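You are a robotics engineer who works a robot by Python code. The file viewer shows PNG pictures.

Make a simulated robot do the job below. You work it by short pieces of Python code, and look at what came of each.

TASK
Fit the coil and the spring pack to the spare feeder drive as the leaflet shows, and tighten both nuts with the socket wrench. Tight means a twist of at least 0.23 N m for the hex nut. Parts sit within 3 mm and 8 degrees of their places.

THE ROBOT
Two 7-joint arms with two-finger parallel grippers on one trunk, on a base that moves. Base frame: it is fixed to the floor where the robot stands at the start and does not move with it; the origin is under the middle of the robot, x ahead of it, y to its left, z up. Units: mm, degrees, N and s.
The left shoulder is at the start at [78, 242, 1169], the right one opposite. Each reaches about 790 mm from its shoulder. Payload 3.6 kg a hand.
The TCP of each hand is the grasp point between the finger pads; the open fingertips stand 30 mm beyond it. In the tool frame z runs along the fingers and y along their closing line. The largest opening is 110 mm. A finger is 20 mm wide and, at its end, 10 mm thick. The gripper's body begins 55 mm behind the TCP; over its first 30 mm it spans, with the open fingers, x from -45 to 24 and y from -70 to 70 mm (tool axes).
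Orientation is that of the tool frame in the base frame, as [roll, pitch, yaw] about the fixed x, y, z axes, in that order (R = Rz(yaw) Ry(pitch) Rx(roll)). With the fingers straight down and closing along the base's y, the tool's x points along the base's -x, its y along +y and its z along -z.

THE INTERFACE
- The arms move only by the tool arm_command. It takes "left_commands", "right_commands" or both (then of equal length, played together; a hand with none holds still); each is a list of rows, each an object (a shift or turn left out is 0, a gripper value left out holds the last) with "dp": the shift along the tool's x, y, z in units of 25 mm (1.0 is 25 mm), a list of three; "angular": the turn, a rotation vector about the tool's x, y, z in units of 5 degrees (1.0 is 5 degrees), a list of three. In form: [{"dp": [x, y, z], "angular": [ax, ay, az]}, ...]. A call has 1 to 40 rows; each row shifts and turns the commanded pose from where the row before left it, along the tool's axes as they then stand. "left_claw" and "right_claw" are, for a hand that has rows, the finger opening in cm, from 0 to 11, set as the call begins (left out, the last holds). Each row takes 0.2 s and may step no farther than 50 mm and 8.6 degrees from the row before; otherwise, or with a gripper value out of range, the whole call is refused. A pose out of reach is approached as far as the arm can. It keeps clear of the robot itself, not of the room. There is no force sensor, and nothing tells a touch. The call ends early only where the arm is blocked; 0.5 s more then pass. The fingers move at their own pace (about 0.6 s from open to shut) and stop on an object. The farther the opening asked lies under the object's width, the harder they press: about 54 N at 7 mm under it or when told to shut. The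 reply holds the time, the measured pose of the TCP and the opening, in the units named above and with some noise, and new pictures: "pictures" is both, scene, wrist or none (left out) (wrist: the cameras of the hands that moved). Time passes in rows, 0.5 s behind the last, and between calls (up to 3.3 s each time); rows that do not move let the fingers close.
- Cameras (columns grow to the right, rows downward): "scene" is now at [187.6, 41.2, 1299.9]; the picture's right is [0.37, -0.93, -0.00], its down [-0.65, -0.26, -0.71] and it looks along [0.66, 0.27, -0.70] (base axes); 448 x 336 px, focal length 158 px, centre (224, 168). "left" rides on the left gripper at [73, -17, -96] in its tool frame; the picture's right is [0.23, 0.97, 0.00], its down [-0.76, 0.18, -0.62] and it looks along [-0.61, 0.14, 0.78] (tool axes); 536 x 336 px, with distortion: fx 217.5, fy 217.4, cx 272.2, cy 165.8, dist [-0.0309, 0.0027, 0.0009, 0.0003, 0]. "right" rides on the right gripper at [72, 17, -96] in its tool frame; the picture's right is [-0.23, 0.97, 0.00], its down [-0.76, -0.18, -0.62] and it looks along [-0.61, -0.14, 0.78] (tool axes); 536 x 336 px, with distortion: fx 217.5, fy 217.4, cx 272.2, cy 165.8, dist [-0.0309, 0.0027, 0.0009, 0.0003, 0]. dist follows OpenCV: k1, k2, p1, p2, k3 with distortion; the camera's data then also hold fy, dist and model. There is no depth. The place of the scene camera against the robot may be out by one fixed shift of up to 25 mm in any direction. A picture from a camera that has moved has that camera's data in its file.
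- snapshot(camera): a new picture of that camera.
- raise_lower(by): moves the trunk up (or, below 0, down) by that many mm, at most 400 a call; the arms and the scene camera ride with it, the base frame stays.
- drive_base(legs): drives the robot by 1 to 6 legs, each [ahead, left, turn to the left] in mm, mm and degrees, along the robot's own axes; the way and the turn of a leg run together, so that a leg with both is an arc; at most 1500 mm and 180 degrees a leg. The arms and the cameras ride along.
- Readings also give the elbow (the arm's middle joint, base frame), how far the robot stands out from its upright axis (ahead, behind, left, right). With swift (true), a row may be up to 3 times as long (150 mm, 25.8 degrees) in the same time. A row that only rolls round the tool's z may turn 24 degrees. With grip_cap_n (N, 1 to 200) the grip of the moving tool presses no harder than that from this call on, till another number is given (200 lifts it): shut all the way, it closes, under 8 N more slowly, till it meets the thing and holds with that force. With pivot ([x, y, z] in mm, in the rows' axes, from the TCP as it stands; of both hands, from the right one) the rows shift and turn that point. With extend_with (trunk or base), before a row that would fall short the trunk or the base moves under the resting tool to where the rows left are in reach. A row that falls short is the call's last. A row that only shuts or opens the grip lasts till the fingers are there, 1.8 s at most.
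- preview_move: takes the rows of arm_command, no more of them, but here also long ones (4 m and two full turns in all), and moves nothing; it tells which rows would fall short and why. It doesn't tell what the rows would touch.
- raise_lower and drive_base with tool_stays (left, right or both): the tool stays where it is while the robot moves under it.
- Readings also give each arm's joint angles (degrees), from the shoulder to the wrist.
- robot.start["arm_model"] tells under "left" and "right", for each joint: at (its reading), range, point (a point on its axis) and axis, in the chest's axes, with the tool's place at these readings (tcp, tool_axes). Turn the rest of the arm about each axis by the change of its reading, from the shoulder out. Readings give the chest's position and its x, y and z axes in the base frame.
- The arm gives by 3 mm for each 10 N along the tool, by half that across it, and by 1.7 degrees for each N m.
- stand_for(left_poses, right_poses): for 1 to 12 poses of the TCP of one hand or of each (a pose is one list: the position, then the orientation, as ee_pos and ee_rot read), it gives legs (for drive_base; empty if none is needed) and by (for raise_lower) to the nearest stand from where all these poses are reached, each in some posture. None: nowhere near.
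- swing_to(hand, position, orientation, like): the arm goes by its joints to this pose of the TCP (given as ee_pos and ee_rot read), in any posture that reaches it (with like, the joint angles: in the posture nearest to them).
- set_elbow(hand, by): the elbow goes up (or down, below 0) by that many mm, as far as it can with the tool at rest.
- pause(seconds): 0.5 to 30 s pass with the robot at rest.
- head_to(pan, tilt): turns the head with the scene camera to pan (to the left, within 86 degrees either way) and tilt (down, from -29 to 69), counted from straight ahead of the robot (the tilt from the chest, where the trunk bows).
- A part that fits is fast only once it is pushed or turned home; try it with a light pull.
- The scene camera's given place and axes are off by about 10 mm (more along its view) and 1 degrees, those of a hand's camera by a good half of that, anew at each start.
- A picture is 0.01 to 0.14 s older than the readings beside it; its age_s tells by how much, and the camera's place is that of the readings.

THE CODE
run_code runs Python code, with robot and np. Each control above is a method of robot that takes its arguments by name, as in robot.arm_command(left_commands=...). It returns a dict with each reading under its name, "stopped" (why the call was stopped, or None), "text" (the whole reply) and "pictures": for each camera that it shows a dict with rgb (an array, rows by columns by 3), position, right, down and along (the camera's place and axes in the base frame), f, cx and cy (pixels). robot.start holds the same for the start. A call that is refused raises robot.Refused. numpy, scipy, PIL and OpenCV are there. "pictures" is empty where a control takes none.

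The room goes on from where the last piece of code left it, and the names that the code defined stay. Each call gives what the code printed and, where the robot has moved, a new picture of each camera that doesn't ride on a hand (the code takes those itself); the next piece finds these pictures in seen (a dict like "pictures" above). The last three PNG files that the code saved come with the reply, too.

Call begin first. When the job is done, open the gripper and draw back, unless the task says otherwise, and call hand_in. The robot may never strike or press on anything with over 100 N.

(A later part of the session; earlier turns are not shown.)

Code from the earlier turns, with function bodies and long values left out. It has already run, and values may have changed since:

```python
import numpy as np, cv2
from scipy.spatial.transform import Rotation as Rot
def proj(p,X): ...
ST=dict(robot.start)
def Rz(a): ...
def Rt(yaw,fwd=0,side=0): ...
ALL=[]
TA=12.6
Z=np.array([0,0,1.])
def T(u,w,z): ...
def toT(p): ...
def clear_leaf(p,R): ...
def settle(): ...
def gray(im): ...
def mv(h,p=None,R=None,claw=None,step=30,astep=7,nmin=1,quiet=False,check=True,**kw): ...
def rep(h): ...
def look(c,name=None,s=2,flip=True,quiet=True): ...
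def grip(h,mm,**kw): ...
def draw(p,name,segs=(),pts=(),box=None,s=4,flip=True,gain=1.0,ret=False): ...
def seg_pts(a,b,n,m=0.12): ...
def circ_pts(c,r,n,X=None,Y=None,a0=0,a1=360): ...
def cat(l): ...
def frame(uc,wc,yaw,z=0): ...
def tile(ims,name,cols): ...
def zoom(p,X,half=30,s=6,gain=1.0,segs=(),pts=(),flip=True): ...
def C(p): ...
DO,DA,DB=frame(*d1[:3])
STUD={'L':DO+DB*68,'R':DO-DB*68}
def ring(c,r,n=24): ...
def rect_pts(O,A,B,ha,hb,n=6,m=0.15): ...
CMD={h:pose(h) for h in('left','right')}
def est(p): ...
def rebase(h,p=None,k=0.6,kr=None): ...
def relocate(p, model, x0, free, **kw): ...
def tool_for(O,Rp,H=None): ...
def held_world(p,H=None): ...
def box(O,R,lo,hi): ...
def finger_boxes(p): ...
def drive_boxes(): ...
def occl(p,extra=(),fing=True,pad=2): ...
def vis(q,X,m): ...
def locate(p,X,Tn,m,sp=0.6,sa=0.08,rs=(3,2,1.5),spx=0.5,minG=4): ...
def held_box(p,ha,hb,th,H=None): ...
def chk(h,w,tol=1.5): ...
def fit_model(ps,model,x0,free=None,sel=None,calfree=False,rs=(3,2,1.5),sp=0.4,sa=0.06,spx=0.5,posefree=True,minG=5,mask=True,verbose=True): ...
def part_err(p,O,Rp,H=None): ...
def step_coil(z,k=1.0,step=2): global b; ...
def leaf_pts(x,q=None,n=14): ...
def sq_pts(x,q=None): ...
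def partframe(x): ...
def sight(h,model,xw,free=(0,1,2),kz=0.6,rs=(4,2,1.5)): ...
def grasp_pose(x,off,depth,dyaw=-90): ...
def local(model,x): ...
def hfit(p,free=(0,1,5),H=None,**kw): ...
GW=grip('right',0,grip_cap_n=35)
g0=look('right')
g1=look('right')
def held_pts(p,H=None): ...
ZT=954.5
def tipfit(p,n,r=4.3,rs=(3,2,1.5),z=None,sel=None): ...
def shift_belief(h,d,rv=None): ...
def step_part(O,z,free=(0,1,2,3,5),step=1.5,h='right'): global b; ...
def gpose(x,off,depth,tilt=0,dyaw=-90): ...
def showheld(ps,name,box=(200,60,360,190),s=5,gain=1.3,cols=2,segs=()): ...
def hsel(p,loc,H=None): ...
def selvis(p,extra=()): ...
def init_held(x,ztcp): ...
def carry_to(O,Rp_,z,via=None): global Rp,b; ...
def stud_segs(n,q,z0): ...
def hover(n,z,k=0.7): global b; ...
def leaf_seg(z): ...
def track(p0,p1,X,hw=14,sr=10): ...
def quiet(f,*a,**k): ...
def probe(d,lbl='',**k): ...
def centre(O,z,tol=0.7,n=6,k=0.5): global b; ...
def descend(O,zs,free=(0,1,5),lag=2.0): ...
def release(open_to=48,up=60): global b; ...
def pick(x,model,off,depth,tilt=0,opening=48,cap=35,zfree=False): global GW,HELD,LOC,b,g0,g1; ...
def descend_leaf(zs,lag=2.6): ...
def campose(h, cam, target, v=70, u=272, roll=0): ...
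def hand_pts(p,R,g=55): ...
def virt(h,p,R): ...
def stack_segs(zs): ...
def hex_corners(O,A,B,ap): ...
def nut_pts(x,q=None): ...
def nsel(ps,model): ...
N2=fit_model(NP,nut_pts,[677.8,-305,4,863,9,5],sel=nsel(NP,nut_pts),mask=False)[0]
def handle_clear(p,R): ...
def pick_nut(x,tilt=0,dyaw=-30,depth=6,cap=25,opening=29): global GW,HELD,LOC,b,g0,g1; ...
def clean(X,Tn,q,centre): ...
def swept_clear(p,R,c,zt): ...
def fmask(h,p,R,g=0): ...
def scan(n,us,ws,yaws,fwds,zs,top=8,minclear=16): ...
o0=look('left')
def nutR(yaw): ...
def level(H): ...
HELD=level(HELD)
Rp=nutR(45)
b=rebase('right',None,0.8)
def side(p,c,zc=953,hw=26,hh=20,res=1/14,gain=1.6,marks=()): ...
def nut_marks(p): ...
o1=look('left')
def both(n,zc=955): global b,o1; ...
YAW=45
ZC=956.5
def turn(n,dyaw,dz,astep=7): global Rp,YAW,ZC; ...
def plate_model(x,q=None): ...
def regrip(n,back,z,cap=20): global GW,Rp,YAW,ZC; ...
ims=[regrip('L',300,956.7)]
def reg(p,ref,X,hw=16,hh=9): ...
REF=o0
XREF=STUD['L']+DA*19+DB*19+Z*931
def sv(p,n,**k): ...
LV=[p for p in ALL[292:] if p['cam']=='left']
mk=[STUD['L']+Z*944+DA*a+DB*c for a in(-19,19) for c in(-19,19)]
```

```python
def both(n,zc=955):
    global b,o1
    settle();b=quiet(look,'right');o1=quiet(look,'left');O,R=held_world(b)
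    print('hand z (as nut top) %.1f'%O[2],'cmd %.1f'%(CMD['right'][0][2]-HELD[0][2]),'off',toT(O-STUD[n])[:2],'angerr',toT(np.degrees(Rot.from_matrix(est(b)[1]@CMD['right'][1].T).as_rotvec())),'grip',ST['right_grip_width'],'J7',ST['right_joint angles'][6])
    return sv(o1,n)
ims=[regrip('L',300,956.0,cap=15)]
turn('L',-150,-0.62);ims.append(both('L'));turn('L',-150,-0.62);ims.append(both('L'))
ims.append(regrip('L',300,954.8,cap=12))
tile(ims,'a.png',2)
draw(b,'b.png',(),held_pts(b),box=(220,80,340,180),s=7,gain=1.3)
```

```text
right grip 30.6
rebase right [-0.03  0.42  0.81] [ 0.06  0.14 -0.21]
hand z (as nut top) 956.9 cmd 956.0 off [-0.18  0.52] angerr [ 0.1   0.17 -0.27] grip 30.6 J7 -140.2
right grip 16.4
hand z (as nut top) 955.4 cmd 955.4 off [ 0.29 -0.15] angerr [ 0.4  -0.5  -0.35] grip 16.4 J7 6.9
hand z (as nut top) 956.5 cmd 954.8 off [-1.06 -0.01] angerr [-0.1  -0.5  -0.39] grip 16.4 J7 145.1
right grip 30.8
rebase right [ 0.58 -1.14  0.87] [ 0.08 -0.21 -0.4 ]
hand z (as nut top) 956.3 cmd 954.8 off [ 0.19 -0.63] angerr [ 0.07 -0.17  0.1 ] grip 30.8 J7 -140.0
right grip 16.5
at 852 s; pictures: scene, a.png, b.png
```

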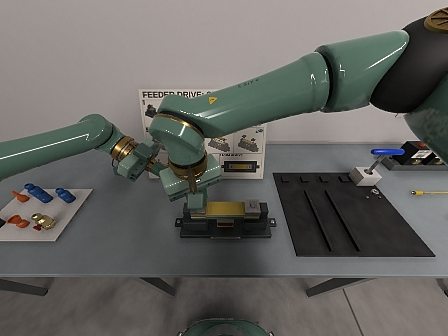

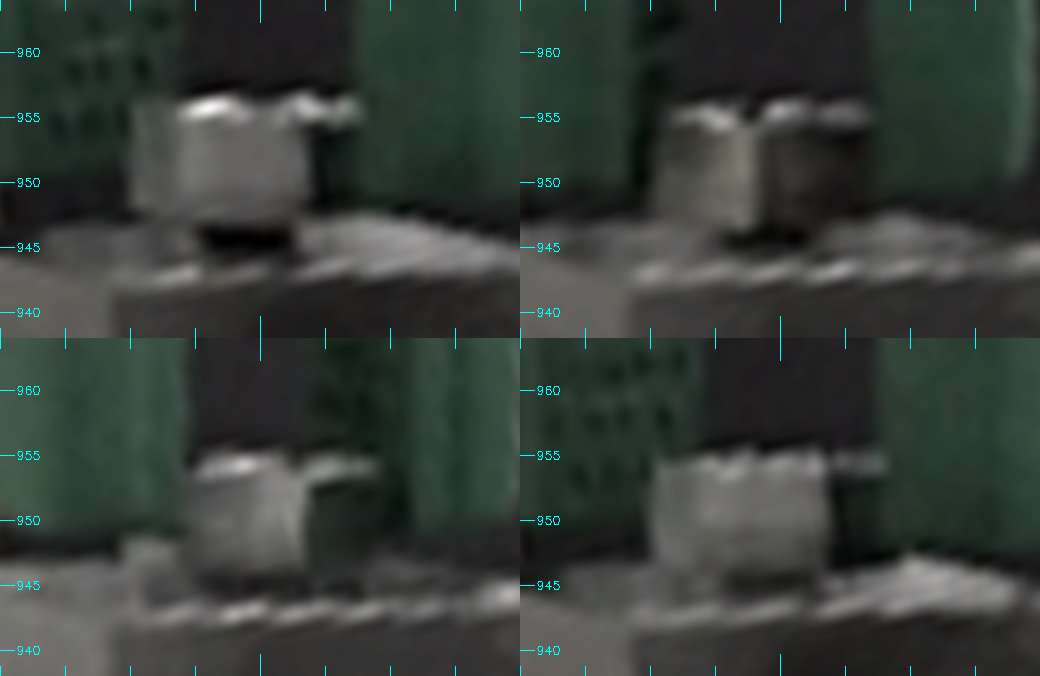

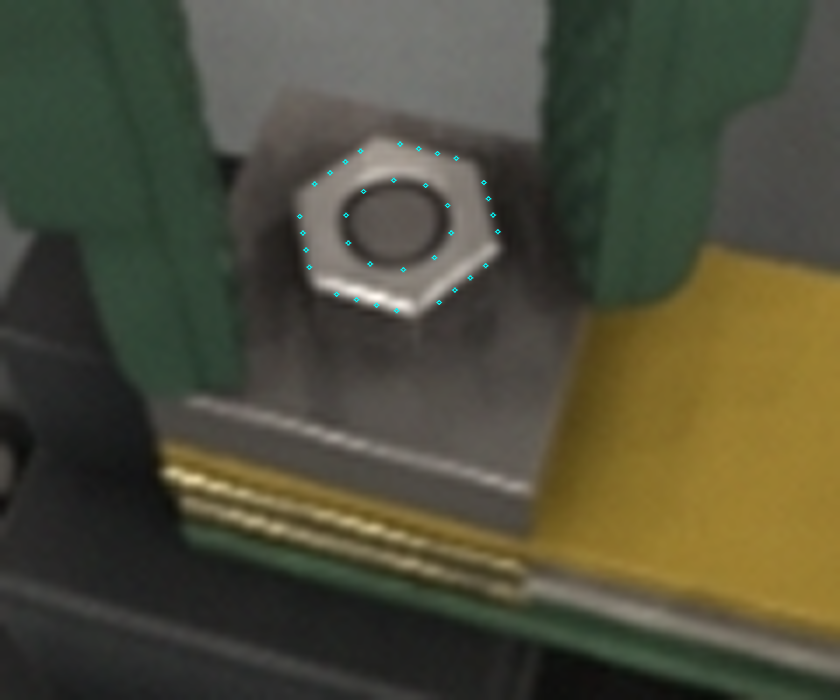

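```python
turn('L',-165,-0.7);ims=[both('L')];hfit(b,(0,1,5))
grip('right',30);ims.append(both('L'))
NUTYAW={'L':YAW+90}   # heading of a flat's normal
print(NUTYAW,toT(np.degrees(Rot.from_matrix(est(b)[1]@Rt(TA+YAW).T).as_rotvec())))
mv('right',CMD['right'][0]+Z*40,step=6,quiet=True);ims.append(both('L'))
tile(ims,'a.png',3)
draw(b,'b.png',(),(),box=(200,30,360,170),s=6,gain=1.3)
```

```text
hand z (as nut top) 955.7 cmd 954.1 off [ 0.23 -0.17] angerr [ 0.31 -0.05 -0.48] grip 16.5 J7 21.4
fit [ 0.18 -0.63  0.    0.    0.   -1.14] sd [0.16 0.16 3.93] n 19 med px 0.2
right grip 30.5
hand z (as nut top) 956.8 cmd 954.1 off [-0.65 -1.35] angerr [-0.16 -0.05 -0.25] grip 30.5 J7 21.2
{'L': -47.0} [-0.16 -0.05 -0.25]
hand z (as nut top) 995.5 cmd 994.1 off [-1.04 -1.27] angerr [-0.17  0.01 -0.29] grip 30.5 J7 18.6
at 862 s; pictures: scene, a.png, b.png
```

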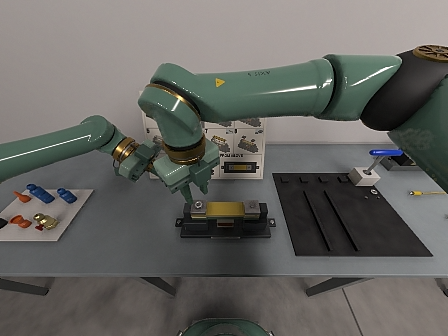

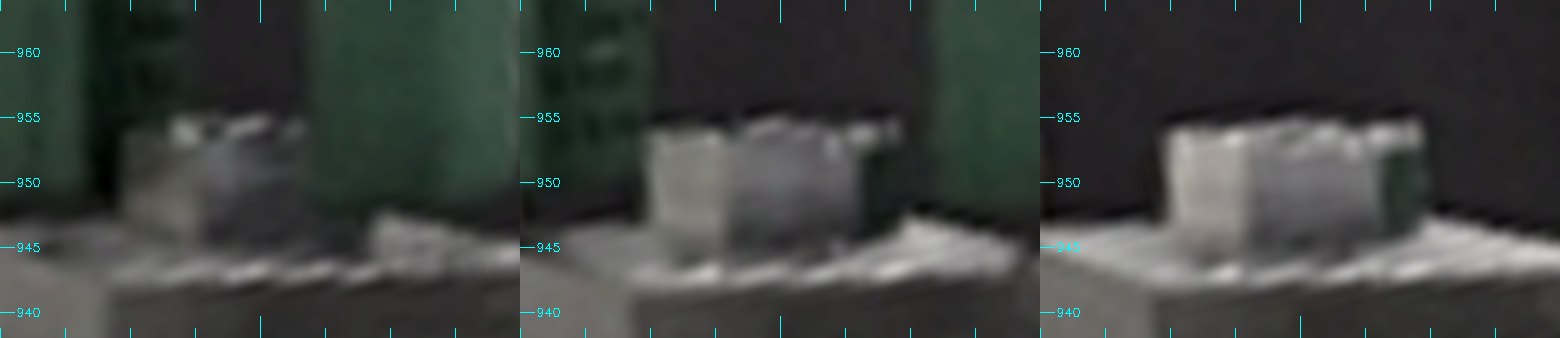

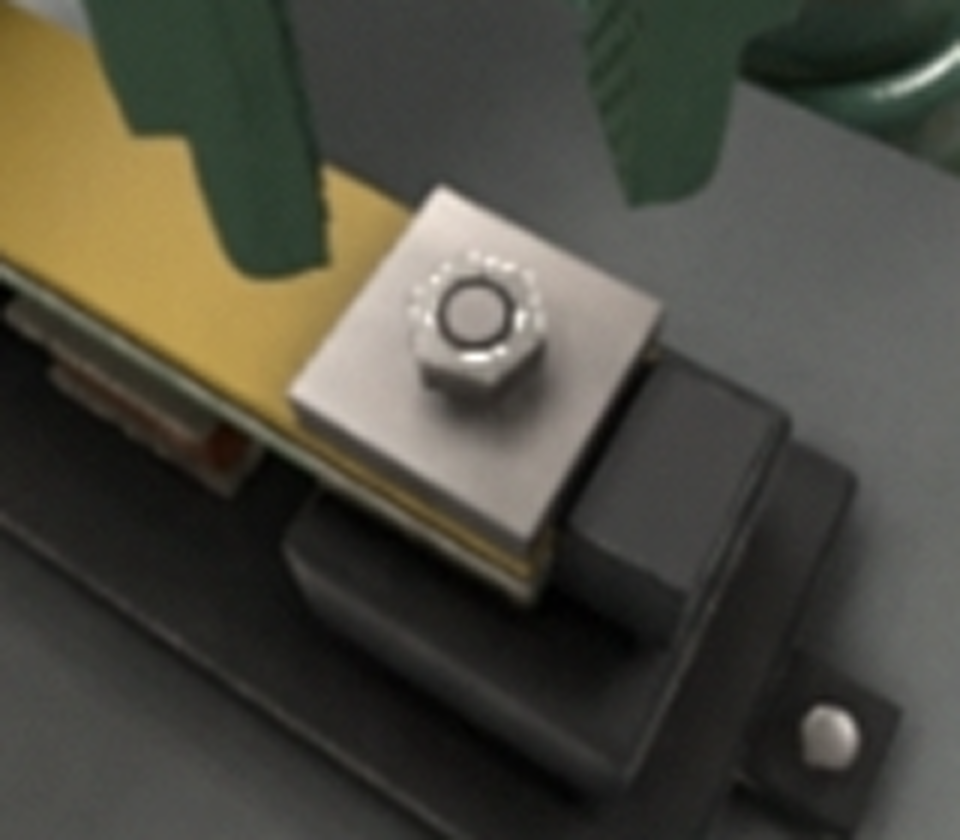

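```python
mv('right',T(576,150,1030),Rt(TA-90),step=20,quiet=True);mv('right',T(590,-150,1000),Rt(TA-50,5),step=25,quiet=True)
mv('right',T(615,-270,945),Rt(TA-26,16),step=20)
_gp=gpose
def gpose(x,off,depth,tilt=0,dyaw=-90):
    p,R=_gp(x,off,depth,tilt,dyaw);return p+FWD*Rz(TA+x[2]+dyaw)[:,0],R
FWD=1.5
p,R=gpose(N2,0,4.3,16,-30);print(handle_clear(p,R),handle_clear(p-R[:,2]*40+R[:,0]*12,R),handle_clear(*CMD['right']))
pick_nut(N2,tilt=16,depth=4.3,opening=28)
FWD=0
showheld([b,g0,g1],'a.png',box=(230,75,330,175),s=5,gain=1.4,cols=3)
```

```text
right T [ 610.87 -272.93  947.7 ] err [-4.13 -2.93  2.7 ] ang [ 0.09 -0.04 -0.37] grip 30.5 J [ 124   88 -124  115 -131   85 -148]
16.784572786854383 28.909857709776702 67.93241239946809
pic 336 right
fit [ 678.04 -304.04    4.16  863.8     8.8     5.  ] sd [0.15 0.12] n 34 med px 0.1
  hand off [-2.89 -2.24  0.78] rot [ 0.12 -0.31 -0.49] dyaw 0.00
pic 337 right
fit [ 678.65 -304.27    4.16  863.8     8.8     5.  ] sd [0.13 0.11] n 34 med px 0.16
  hand off [-1.97  0.55  0.81] rot [ 0.08 -0.25  0.12] dyaw 0.00
pic 338 right
fit [ 678.05 -304.01    4.16  863.8     8.8     5.  ] sd [0.12 0.1 ] n 34 med px 0.19
  hand off [0.8  0.79 0.17] rot [0.06 0.19 0.09] dyaw 0.00
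right grip 16.1
right T [ 670.6  -300.01  889.3 ] err [-0.43  1.27  0.96] ang [0.04 0.09 0.04] grip 16.1 J [ 112   75 -124   95 -120   66 -147]
pic 339 right
fit [-0.02  0.64  0.    0.    0.    0.  ] sd [0.15 0.15] n 22 med px 0.23
held [ 0.61  0.07 25.84] [-171.9   -13.8   149.04]
pic 340 right
fit [-0.02 -0.07  0.    0.    0.    0.  ] sd [0.14 0.15] n 22 med px 0.19
at 881 s; pictures: scene, a.png
```

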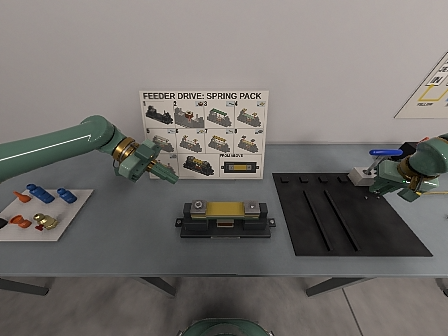

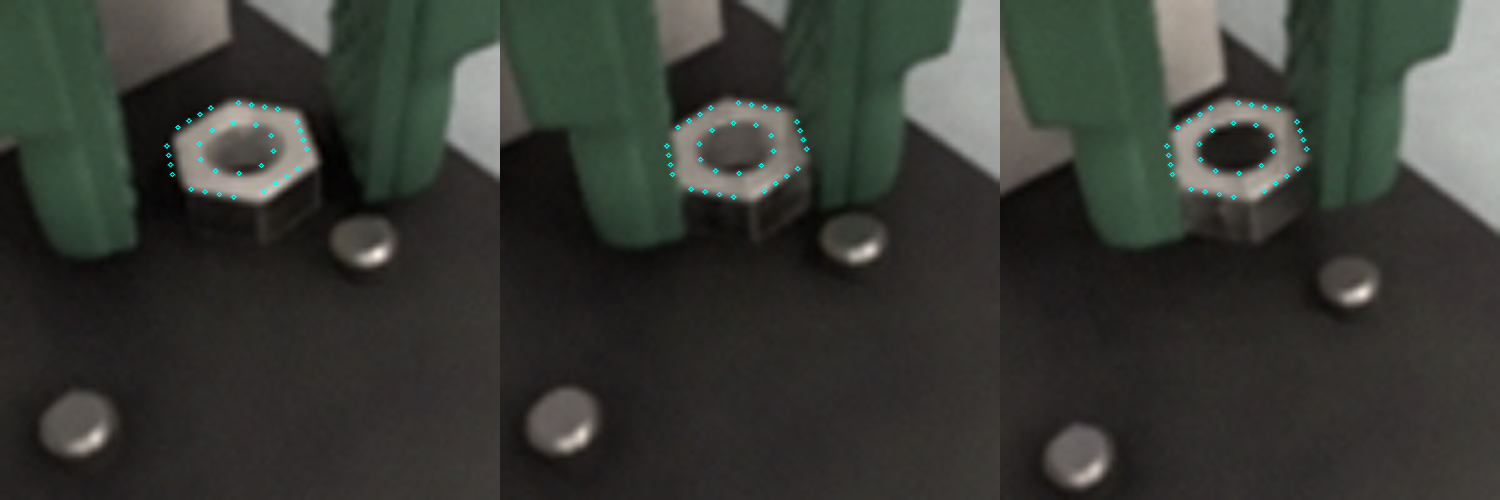

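```python
X2=N2.copy();X2[:3]=[610,-235,-25]
O,Rp=partframe(X2)
mv('right',CMD['right'][0]+T(-20,10,6),step=4,quiet=True);chk('right',GW)
mv('right',*tool_for(O+Z*14,Rp),step=6,astep=4,quiet=True);chk('right',GW);settle();rebase('right',None,0.7)
mv('right',*tool_for(O+Z*0.0,Rp),step=2,quiet=True);settle();b=look('right');part_err(b,O,Rp)
grip('right',29)
c,R=CMD['right'];mv('right',c-R[:,2]*30,step=6,quiet=True)
p,R=gpose(X2,0,6,0,-30);mv('right',p+Z*35,R,step=10,quiet=True);settle();b=look('right')
X2=relocate(b,nut_pts,X2,[0,1,2],sel=selvis(b)(nut_pts),rs=(5,3,2,1.5))
pick_nut(X2)
HELD=level(HELD)
showheld([b,g0,g1],'a.png',box=(240,85,320,165),s=7,gain=1.4,cols=3)
```

```text
pic 341 right
rebase right [0.99 0.21 0.39] [-0.04  0.01  0.  ]
pic 342 right
part at z 864.6 off [ 0.48 -0.04  0.81] ang [-0.06 -0.04 -0.01]
right grip 29.3
pic 343 right
fit [ 609.29 -234.5   -25.47  863.8     8.8     5.  ] sd [0.1  0.1  2.29] n 34 med px 0.07
pic 344 right
fit [ 610.69 -235.36  -25.47  863.8     8.8     5.  ] sd [0.11 0.11] n 34 med px 0.12
  hand off [-0.03 -0.15  0.14] rot [-0.06 -0.   -0.04] dyaw 0.00
pic 345 right
fit [ 611.5  -236.15  -25.47  863.8     8.8     5.  ] sd [0.1 0.1] n 34 med px 0.1
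  hand off [-1.49  1.01  0.1 ] rot [-0.    0.04  0.06] dyaw 0.00
pic 346 right
fit [ 610.34 -235.5   -25.47  863.8     8.8     5.  ] sd [0.09 0.09] n 34 med px 0.1
  hand off [ 1.08 -1.25 -0.54] rot [0.05 0.08 0.01] dyaw 0.00
right grip 16.5
right T [ 608.36 -234.66  888.  ] err [-0.93 -0.16  0.2 ] ang [-0.03  0.22 -0.33] grip 16.5 J [ 108   76 -118  105 -117   84 -120]
pic 347 right
fit [ 0.05 -0.63  0.    0.    0.    0.  ] sd [0.11 0.12] n 23 med px 0.09
held [-0.11  0.02 23.8 ] [-179.89    0.09  149.65]
pic 348 right
fit [-0.03 -0.01  0.    0.    0.    0.  ] sd [0.11 0.13] n 23 med px 0.12
at 903 s; pictures: scene, a.png
```

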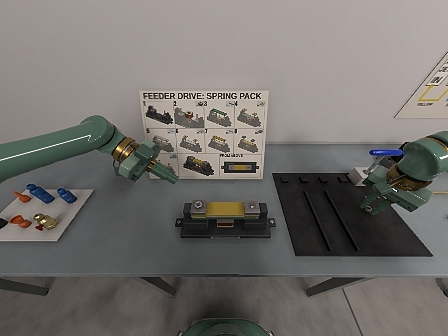

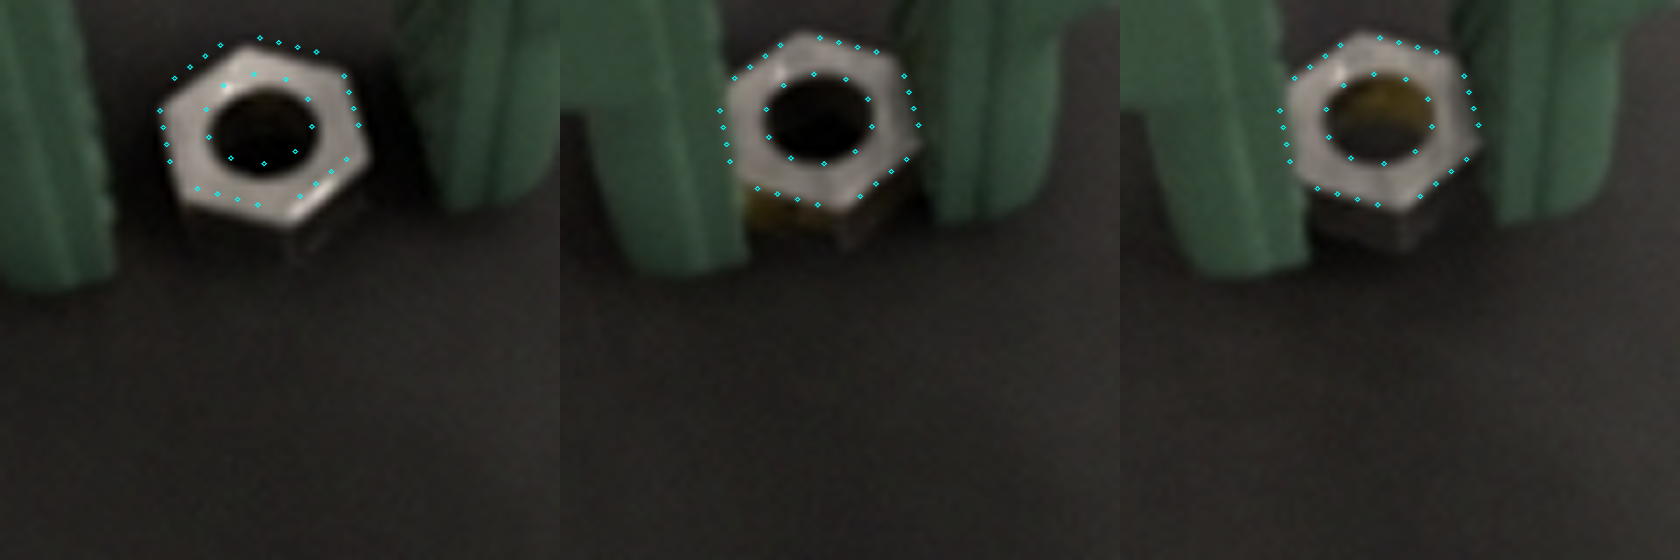

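```python
p,R=T(664,226,970),Rt(TA-105,55);print(swept_clear(p,R,STUD['R'],975),clear_leaf(p,R));print(hand_pts(p,R,0))
mv('left',p,R,step=12);settle();o0R=look('left');REFL=(REF,XREF);REF=o0R;XREF=STUD['R']+DA*19+DB*19+Z*931
Rp=nutR(-40);mv('right',T(600,-150,1000),step=8,quiet=True);chk('right',GW)
mv('right',*tool_for(STUD['R']+T(0,-70,990),Rp),step=9,quiet=True);chk('right',GW)
YAW=32;Rp=nutR(YAW);mv('right',*tool_for(STUD['R']+Z*978,Rp),step=8,astep=5);chk('right',GW);settle();b=rebase('right',None,0.8);hfit(b,(0,1))
centre(STUD['R'],965.5,tol=0.6)
o1=look('left')
tile([side(o0R,STUD['R'],955,res=1/11),side(o1,STUD['R'],955,res=1/11,marks=nut_marks(b)),draw(b,None,stud_segs('R',C(b),944),held_pts(b),box=(235,75,325,165),s=5,gain=1.3,ret=True)],'a.png',3)
```

```text
22.343969903495747 54.85970120254792
[[ 646.5   199.31  960.98]
 [ 665.81  194.13  960.98]
 [ 649.46  210.39  944.6 ]
 [ 668.78  205.21  944.6 ]
 [ 601.37  262.7  1038.41]
 [ 617.27  322.05 1081.43]
 [ 736.6   226.47 1038.41]
 [ 752.5   285.81 1081.43]
 [ 611.61  300.93  981.89]
 [ 627.51  360.28 1024.91]
 [ 746.84  264.7   981.89]
 [ 762.74  324.04 1024.91]
 [ 650.22  348.44  928.24]
 [ 662.94  395.91  962.65]
 [ 737.15  325.14  928.24]
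 [ 749.87  372.62  962.65]
 [ 704.28  376.34 1078.98]]
left T [665.51 225.45 970.4 ] err [ 1.51 -0.55  0.4 ] ang [ 0.18 -0.11 -0.12] grip 0.0 J [ 85  36 -87  92 145 -63 -50]
pic 349 left
right T [ 578.2   129.18 1002.7 ] err [ 2.58 -0.7   0.9 ] ang [-0.14  0.03 -0.4 ] grip 16.5 J [ 117   25 -106  117 -105   90 -150]
pic 350 right
rebase right [ 2.72 -0.5   0.86] [-0.11  0.04 -0.42]
fit [-0.18  0.2   0.    0.    0.    0.  ] sd [0.13 0.14] n 17 med px 0.1
part at z 966.5 off [1.64 1.83 0.99] ang [-0.11  0.13  0.06]
part at z 965.7 off [0.15 0.46 0.19] ang [-0.12  0.16  0.05]
pic 353 left
at 922 s; pictures: scene, a.png
```

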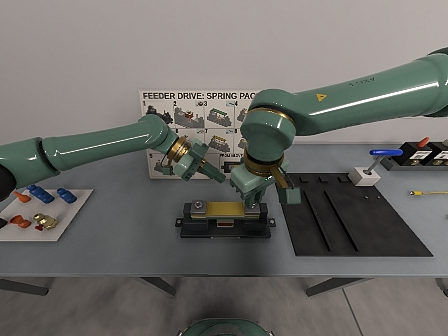

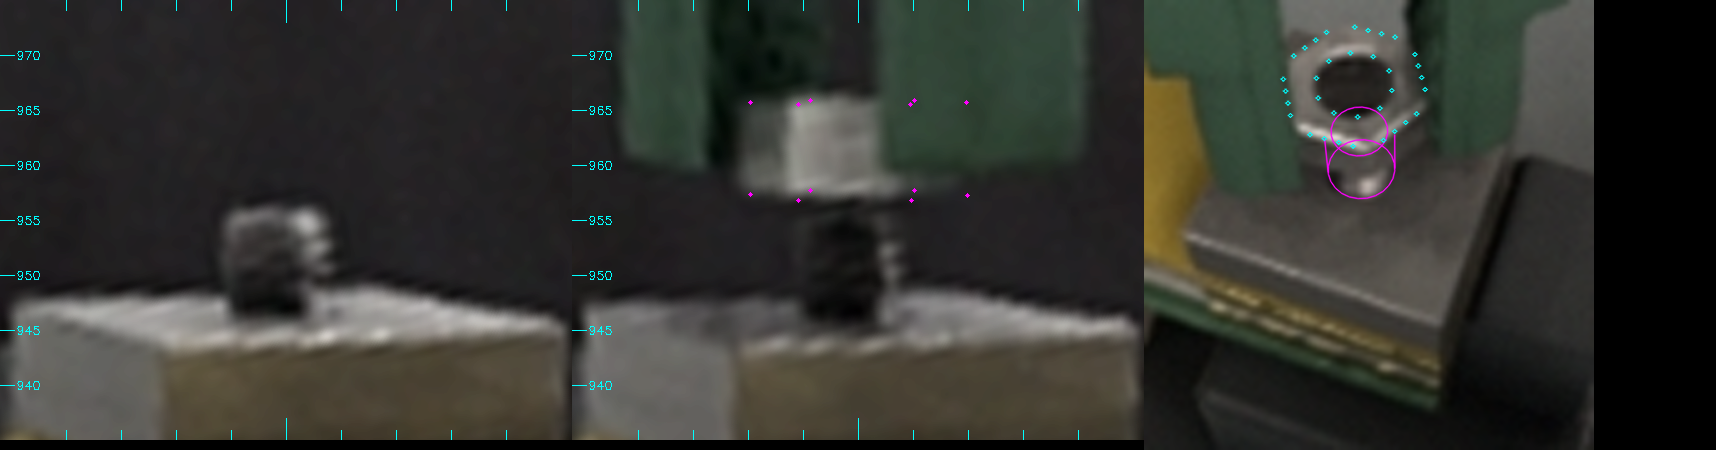

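```python
v=(STUD['R']-C(o0R)['position'])*[1,1,0];v/=np.linalg.norm(v);sh=np.cross(v,Z)*1.0-Z*1.2
REF=dict(o0R);REF['position']=REF['position']+sh;REF['tp']=REF['tp']+sh
def sv(p,n,**k):
    q=reg(p,REF,XREF);return side(q,STUD[n],952,hw=20,hh=14,res=1/10,**k)
ims=[sv(o0R,'R')]
for z in(962.5,960,957.5,955.5):
    mv('right',*tool_for(STUD['R']+Z*z,Rp),step=1,quiet=True);ims.append(both('R'));hfit(b,(0,1))
    if held_world(b)[0][2]-z>2.5: break
tile(ims,'a.png',3)
```

```text
hand z (as nut top) 962.4 cmd 962.5 off [ 0.15 -0.38] angerr [-0.14  0.12  0.04] grip 16.5 J7 -149.0
fit [-0.16  0.14  0.    0.    0.    0.  ] sd [0.11 0.13] n 22 med px 0.1
hand z (as nut top) 960.4 cmd 960.0 off [-1.09  0.23] angerr [-0.17  0.17  0.04] grip 16.5 J7 -148.6
fit [-0.32  0.32  0.    0.    0.    0.  ] sd [0.11 0.12] n 23 med px 0.1
hand z (as nut top) 960.4 cmd 957.5 off [-1.09  0.26] angerr [-0.18  0.13  0.04] grip 16.5 J7 -148.6
fit [-0.33  0.3   0.    0.    0.    0.  ] sd [0.11 0.12] n 23 med px 0.13
at 926 s; pictures: scene, a.png
```

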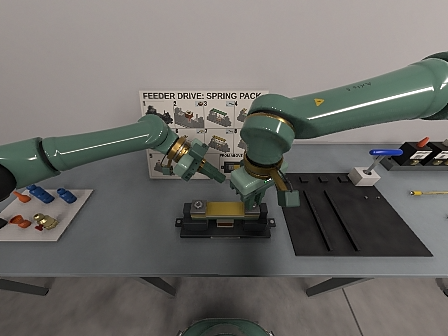

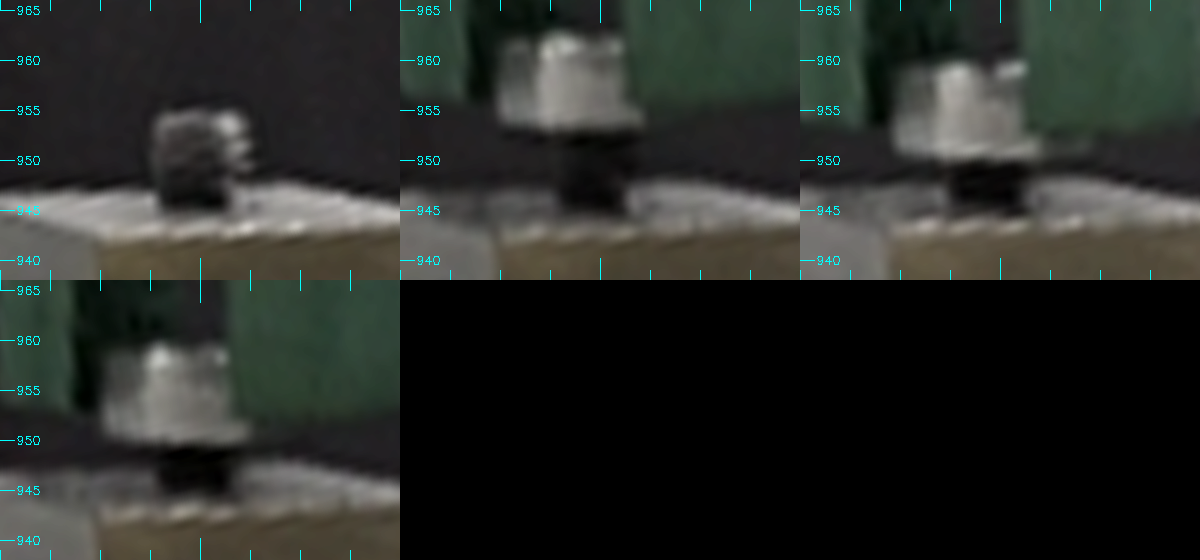

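```python
ZC=957.5;ims=[]
for dy in(-154,-160):
    turn('R',dy,dy/360*1.5,6);ims.append(both('R'))
# light pull to see that the thread holds
z0=ZC;mv('right',*tool_for(STUD['R']+Z*(ZC+5.5),Rp),step=1,quiet=True);ims.append(both('R'))
mv('right',*tool_for(STUD['R']+Z*(ZC+1.5),Rp),step=1,quiet=True)
tile(ims,'a.png',3);print('elbow',toT(ST['right_elbow']),ST['right_joint angles'])
```

```text
hand z (as nut top) 958.2 cmd 956.9 off [ 0.17 -0.68] angerr [-0.09 -0.2   0.14] grip 16.5 J7 -1.3
hand z (as nut top) 957.9 cmd 956.2 off [-0.58 -0.29] angerr [ 0.21 -0.21  0.07] grip 16.5 J7 144.7
hand z (as nut top) 957.9 cmd 961.7 off [-0.71 -0.2 ] angerr [0.12 0.2  0.11] grip 16.5 J7 144.5
elbow [ 543.95 -151.51 1112.7 ] [84.7, 25.4, -75.2, 117.8, -144.5, 129.8, 144.5]
at 942 s; pictures: scene, a.png
```

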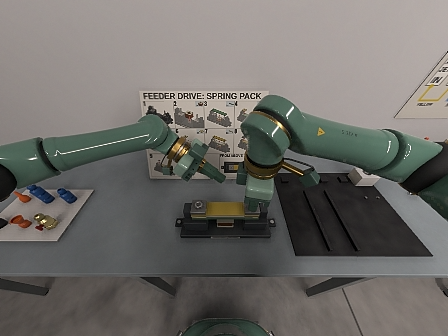

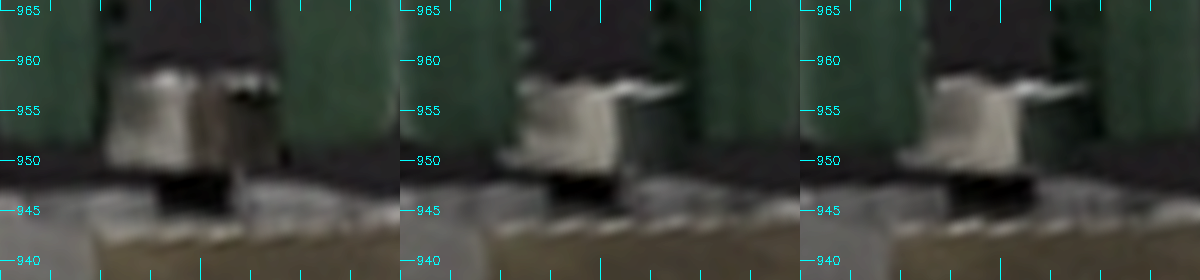

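```python
ims=[regrip('R',300,957.5,cap=15)]
turn('R',-300,-1.25);ims.append(both('R'))
ims.append(regrip('R',300,956.2,cap=15))
turn('R',-300,-1.25);ims.append(both('R'))
ims.append(regrip('R',300,955.0,cap=12))
ims.append(draw(b,None,(),(),box=(240,95,320,151),s=5,gain=1.3,ret=True))
tile(ims,'a.png',3)
```

```text
right grip 30.2
rebase right [1.2  0.58 0.15] [-0.09  0.16  0.08]
hand z (as nut top) 957.9 cmd 957.5 off [-0.56  0.76] angerr [-0.09  0.15  0.04] grip 30.2 J7 -133.9
right grip 16.6
hand z (as nut top) 957.0 cmd 956.3 off [-0.87 -0.22] angerr [ 0.12 -0.36 -0.49] grip 16.6 J7 146.0
right grip 30.3
rebase right [-0.53 -1.3   1.65] [ 0.1  -0.15 -0.25]
hand z (as nut top) 957.6 cmd 956.2 off [-0.35  0.9 ] angerr [ 0.12 -0.18 -0.22] grip 30.3 J7 -133.1
right grip 16.5
hand z (as nut top) 956.3 cmd 955.0 off [-0.87  1.06] angerr [-0.14  0.21 -0.14] grip 16.5 J7 145.9
right grip 30.6
rebase right [-0.04  0.47  2.64] [ 0.25 -0.02 -0.49]
hand z (as nut top) 956.5 cmd 955.0 off [ 0.15 -0.  ] angerr [-0.17 -0.02  0.1 ] grip 30.6 J7 -133.5
right grip 16.8
at 1009 s; pictures: scene, a.png
```

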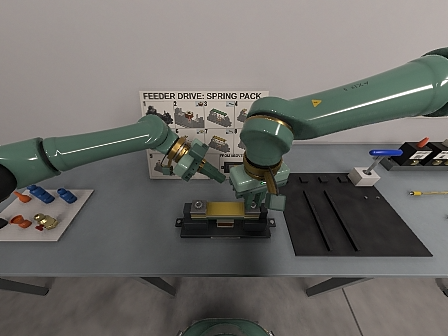

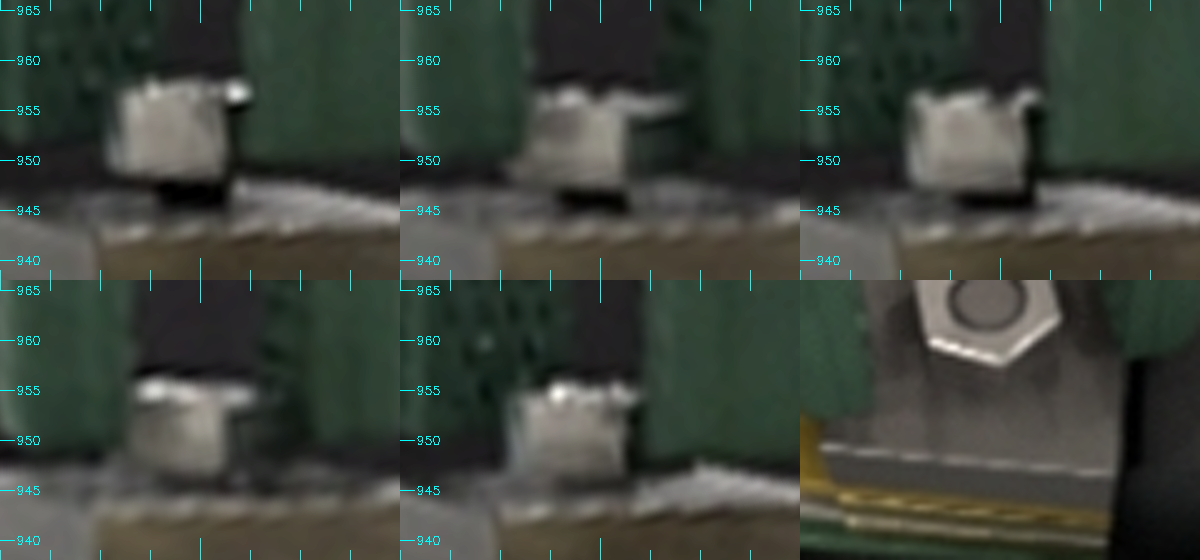

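```python
turn('R',-165,-0.7);ims=[both('R')];hfit(b,(0,1,5))
grip('right',30);ims.append(both('R'))
NUTYAW['R']=YAW+90;print(NUTYAW,toT(np.degrees(Rot.from_matrix(est(b)[1]@Rt(TA+YAW).T).as_rotvec())))
mv('right',CMD['right'][0]+Z*40,step=6,quiet=True);ims.append(both('R'));ims.append(draw(b,None,(),(),box=(230,60,330,130),s=4,gain=1.3,ret=True))
tile(ims,'a.png',4)
mv('right',T(590,20,1050),Rt(TA-90),step=20,quiet=True,claw=60,grip_cap_n=30)
mv('right',T(680,-200,1090),Rt(TA-90),step=25,quiet=True)
WP=[]
for p,R in[(T(733,-260,1065),Rt(TA-90)),(T(690,-285,1050),Rt(TA-45,5)),(T(700,-300,1065),Rt(TA-135,0))]:
    mv('right',p,R,step=15);settle();WP.append(look('right'))
tile([draw(p,None,(),(),box=(170,0,390,220),s=3,gain=1.3,ret=True) for p in WP],'b.png',3)
```

```text
hand z (as nut top) 955.9 cmd 954.3 off [-0.97 -0.72] angerr [-0.14  0.16  0.19] grip 16.8 J7 25.3
fit [-0.69  0.3   0.    0.    0.   -0.19] sd [0.14 0.15 3.42] n 19 med px 0.15
right grip 30.5
hand z (as nut top) 956.1 cmd 954.3 off [-1.08 -0.61] angerr [-0.15  0.17  0.2 ] grip 30.5 J7 25.3
{'L': -47.0, 'R': -57.0} [-0.15  0.17  0.2 ]
hand z (as nut top) 996.1 cmd 994.3 off [-2.   -0.52] angerr [-0.16  0.19  0.13] grip 30.5 J7 23.1
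right T [ 734.72 -260.24 1066.4 ] err [ 1.72 -0.24  1.4 ] ang [-0.1  0.1  0.1] grip 59.2 J [ 124   55 -114   69 -113  112 -116]
pic 385 right
right T [ 689.56 -285.81 1052.6 ] err [-0.44 -0.81  2.6 ] ang [-0.   -0.14  0.11] grip 59.2 J [ 130   67 -119   85 -117  107 -154]
pic 386 right
right T [ 698.41 -298.95 1065.7 ] err [-1.59  1.05  0.7 ] ang [-0.21 -0.07 -0.3 ] grip 59.2 J [ 126   63 -113   74 -118  115  -75]
pic 387 right
at 1032 s; pictures: scene, a.png, b.png
```

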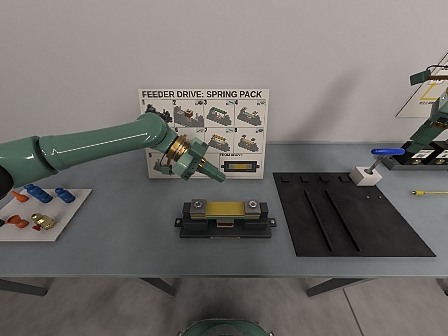

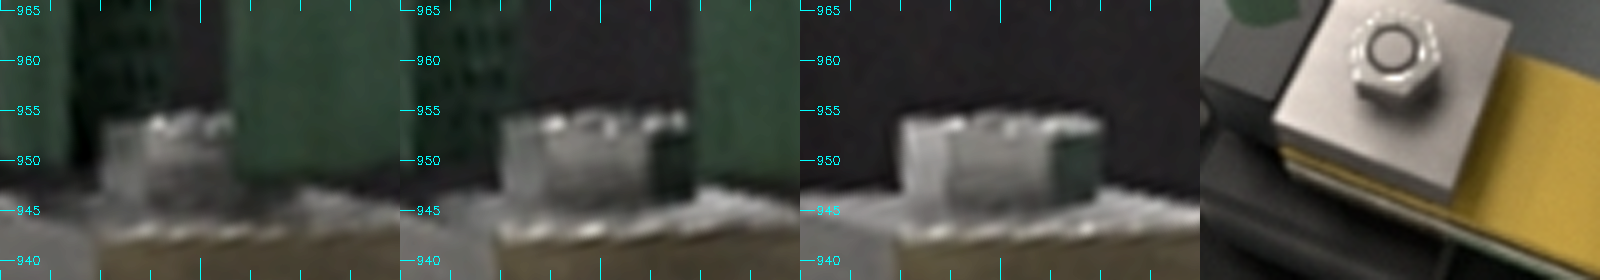

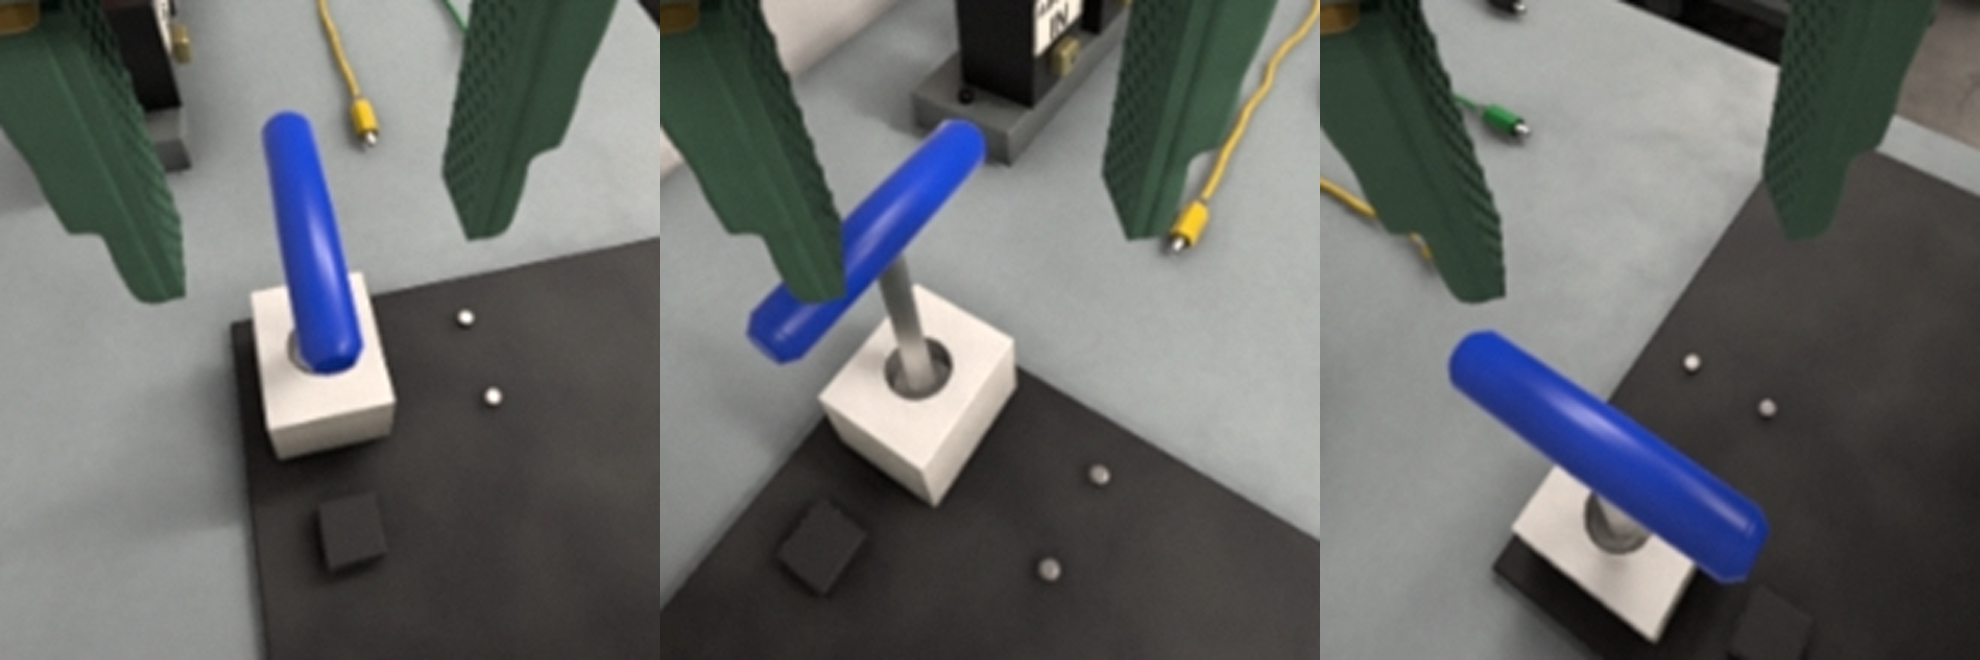

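```python
def cyl_gen(c,ax,r,t0,t1,q,n=6):
    ax=ax/np.linalg.norm(ax);v=c-q['position'];v=v-ax*(v@ax);D=np.linalg.norm(v);v/=D;s_=np.cross(ax,v);k=min(r/D,0.99)
    return [seg_pts(c+r*(sg*s_*np.sqrt(1-k*k)-v*k)+ax*t0,c+r*(sg*s_*np.sqrt(1-k*k)-v*k)+ax*t1,n,0) for sg in(1,-1)]
def wr_pts(x,q):
    O,A,B=frame(x[0],x[1],x[2],x[3]);return cat(cyl_gen(O,B+Z*np.radians(x[5]),x[4],-36,36,q,12))
WPS=WP+[ALL[101],ALL[102]]
xw=fit_model(WPS,wr_pts,[733,-293,0,989.3,8.3,0],free=[0,2,3,4,5],sel=nsel(WPS,wr_pts),mask=False)[0]
def sh_pts(x,q): return cat(cyl_gen(T(x[0],x[1],940),T(x[3],x[4],100),x[2],-30,25,q,10))
SP=[WP[1],ALL[101],ALL[102],ALL[32],ALL[44]]
xs=fit_model(SP,sh_pts,[733,-293,4.5,0,0],sel=nsel(SP,sh_pts),mask=False,minG=3)[0]
def blk_pts(x,q=None):
    O,A,B=frame(x[0],x[1],x[2],x[3]);return cat(rect_pts(O,A,B,x[4],x[5],6)+[circ_pts(O,x[6],16,A,B)])
BP=[WP[1],ALL[101],ALL[102],ALL[32]]
xb=fit_model(BP,blk_pts,[733,-293.3,0,899.3,25,29,13],sel=nsel(BP,blk_pts),mask=False,minG=3)[0]
def ends(x): O,A,B=frame(x[0],x[1],x[2],x[3]);return [ring(O,0.5),np.array([O+B*45,O-B*45])]+[circ_pts(O+B*s_*45,6,24,A,Z)[0] for s_ in(1,-1)]
xw[1]=xs[1]+xs[4]*0.5
tile([zoom(p,T(733,-293,950),60,5,1.3,segs=ends(xw),pts=np.vstack([wr_pts(xw,C(p))[0],sh_pts(xs,C(p))[0],blk_pts(xb)[0]])) for p in WPS],'a.png',3)
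```

```text
fit [ 733.   -293.     -0.3   988.89    8.84    0.45] sd [0.25 0.15 0.5  0.06 0.37] n 115 med px 0.16
fit [ 733.03 -293.24    4.89   -0.55    0.04] sd [0.5  0.63 0.08 0.95 1.18] n 88 med px 0.15
fit [ 732.89 -293.38   -0.37  899.27   25.26   30.19   12.98] sd [0.41 0.53 0.39 0.61 0.14 0.15 0.12] n 153 med px 0.08
at 1032 s; pictures: a.png
```

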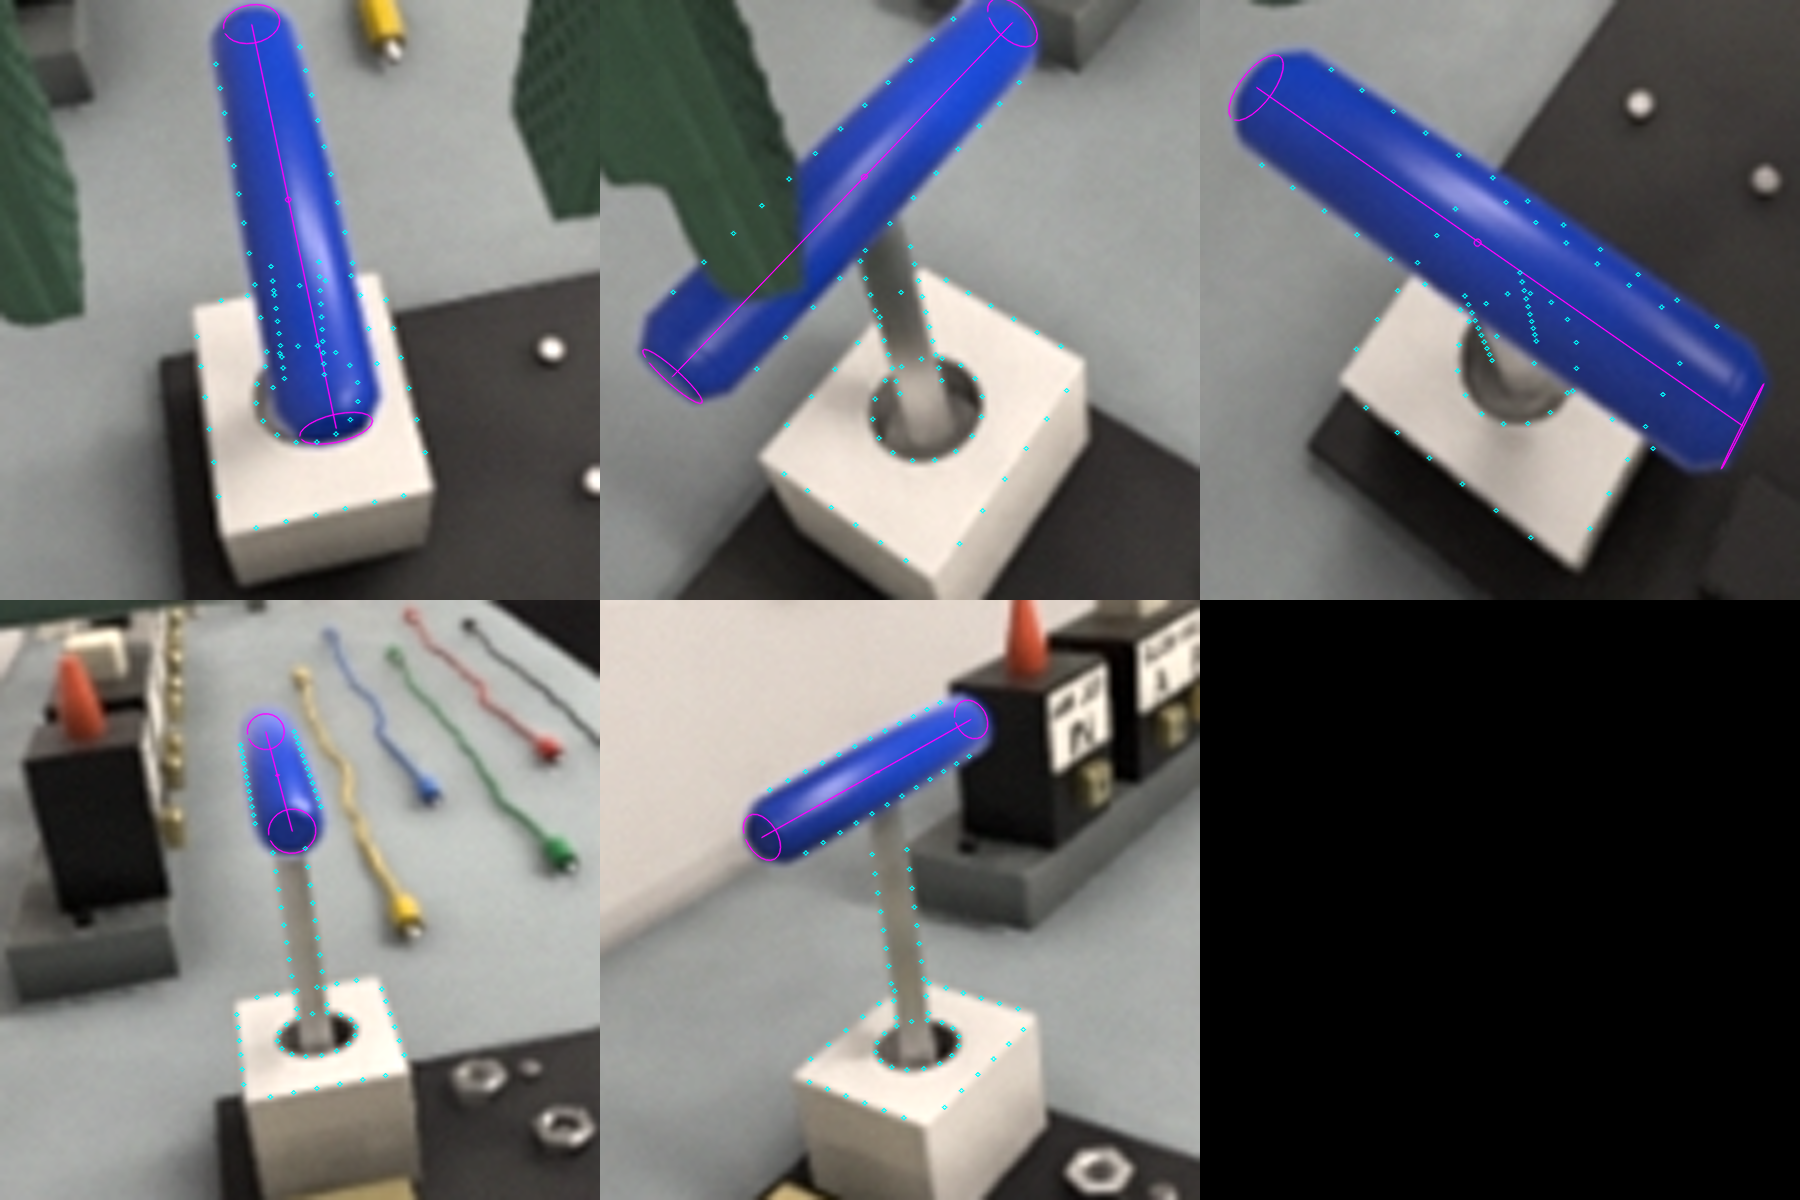

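```python
import inspect
b=look('right','a.png'); s=look('scene','b.png')
rep('right');rep('left')
```

```text
pic 388 right
pic 389 scene
right T [ 698.5  -298.97 1065.7 ] err [-1.5   1.03  0.7 ] ang [-0.35 -0.07 -0.1 ] grip 59.2 J [ 126   63 -113   74 -118  115  -75]
left T [663.55 226.3  969.8 ] err [-0.45  0.3  -0.2 ] ang [ 0.08 -0.08 -0.12] grip 0.0 J [ 87  36 -88  93 145 -62 -50]
at 1032 s; pictures: a.png, b.png
```

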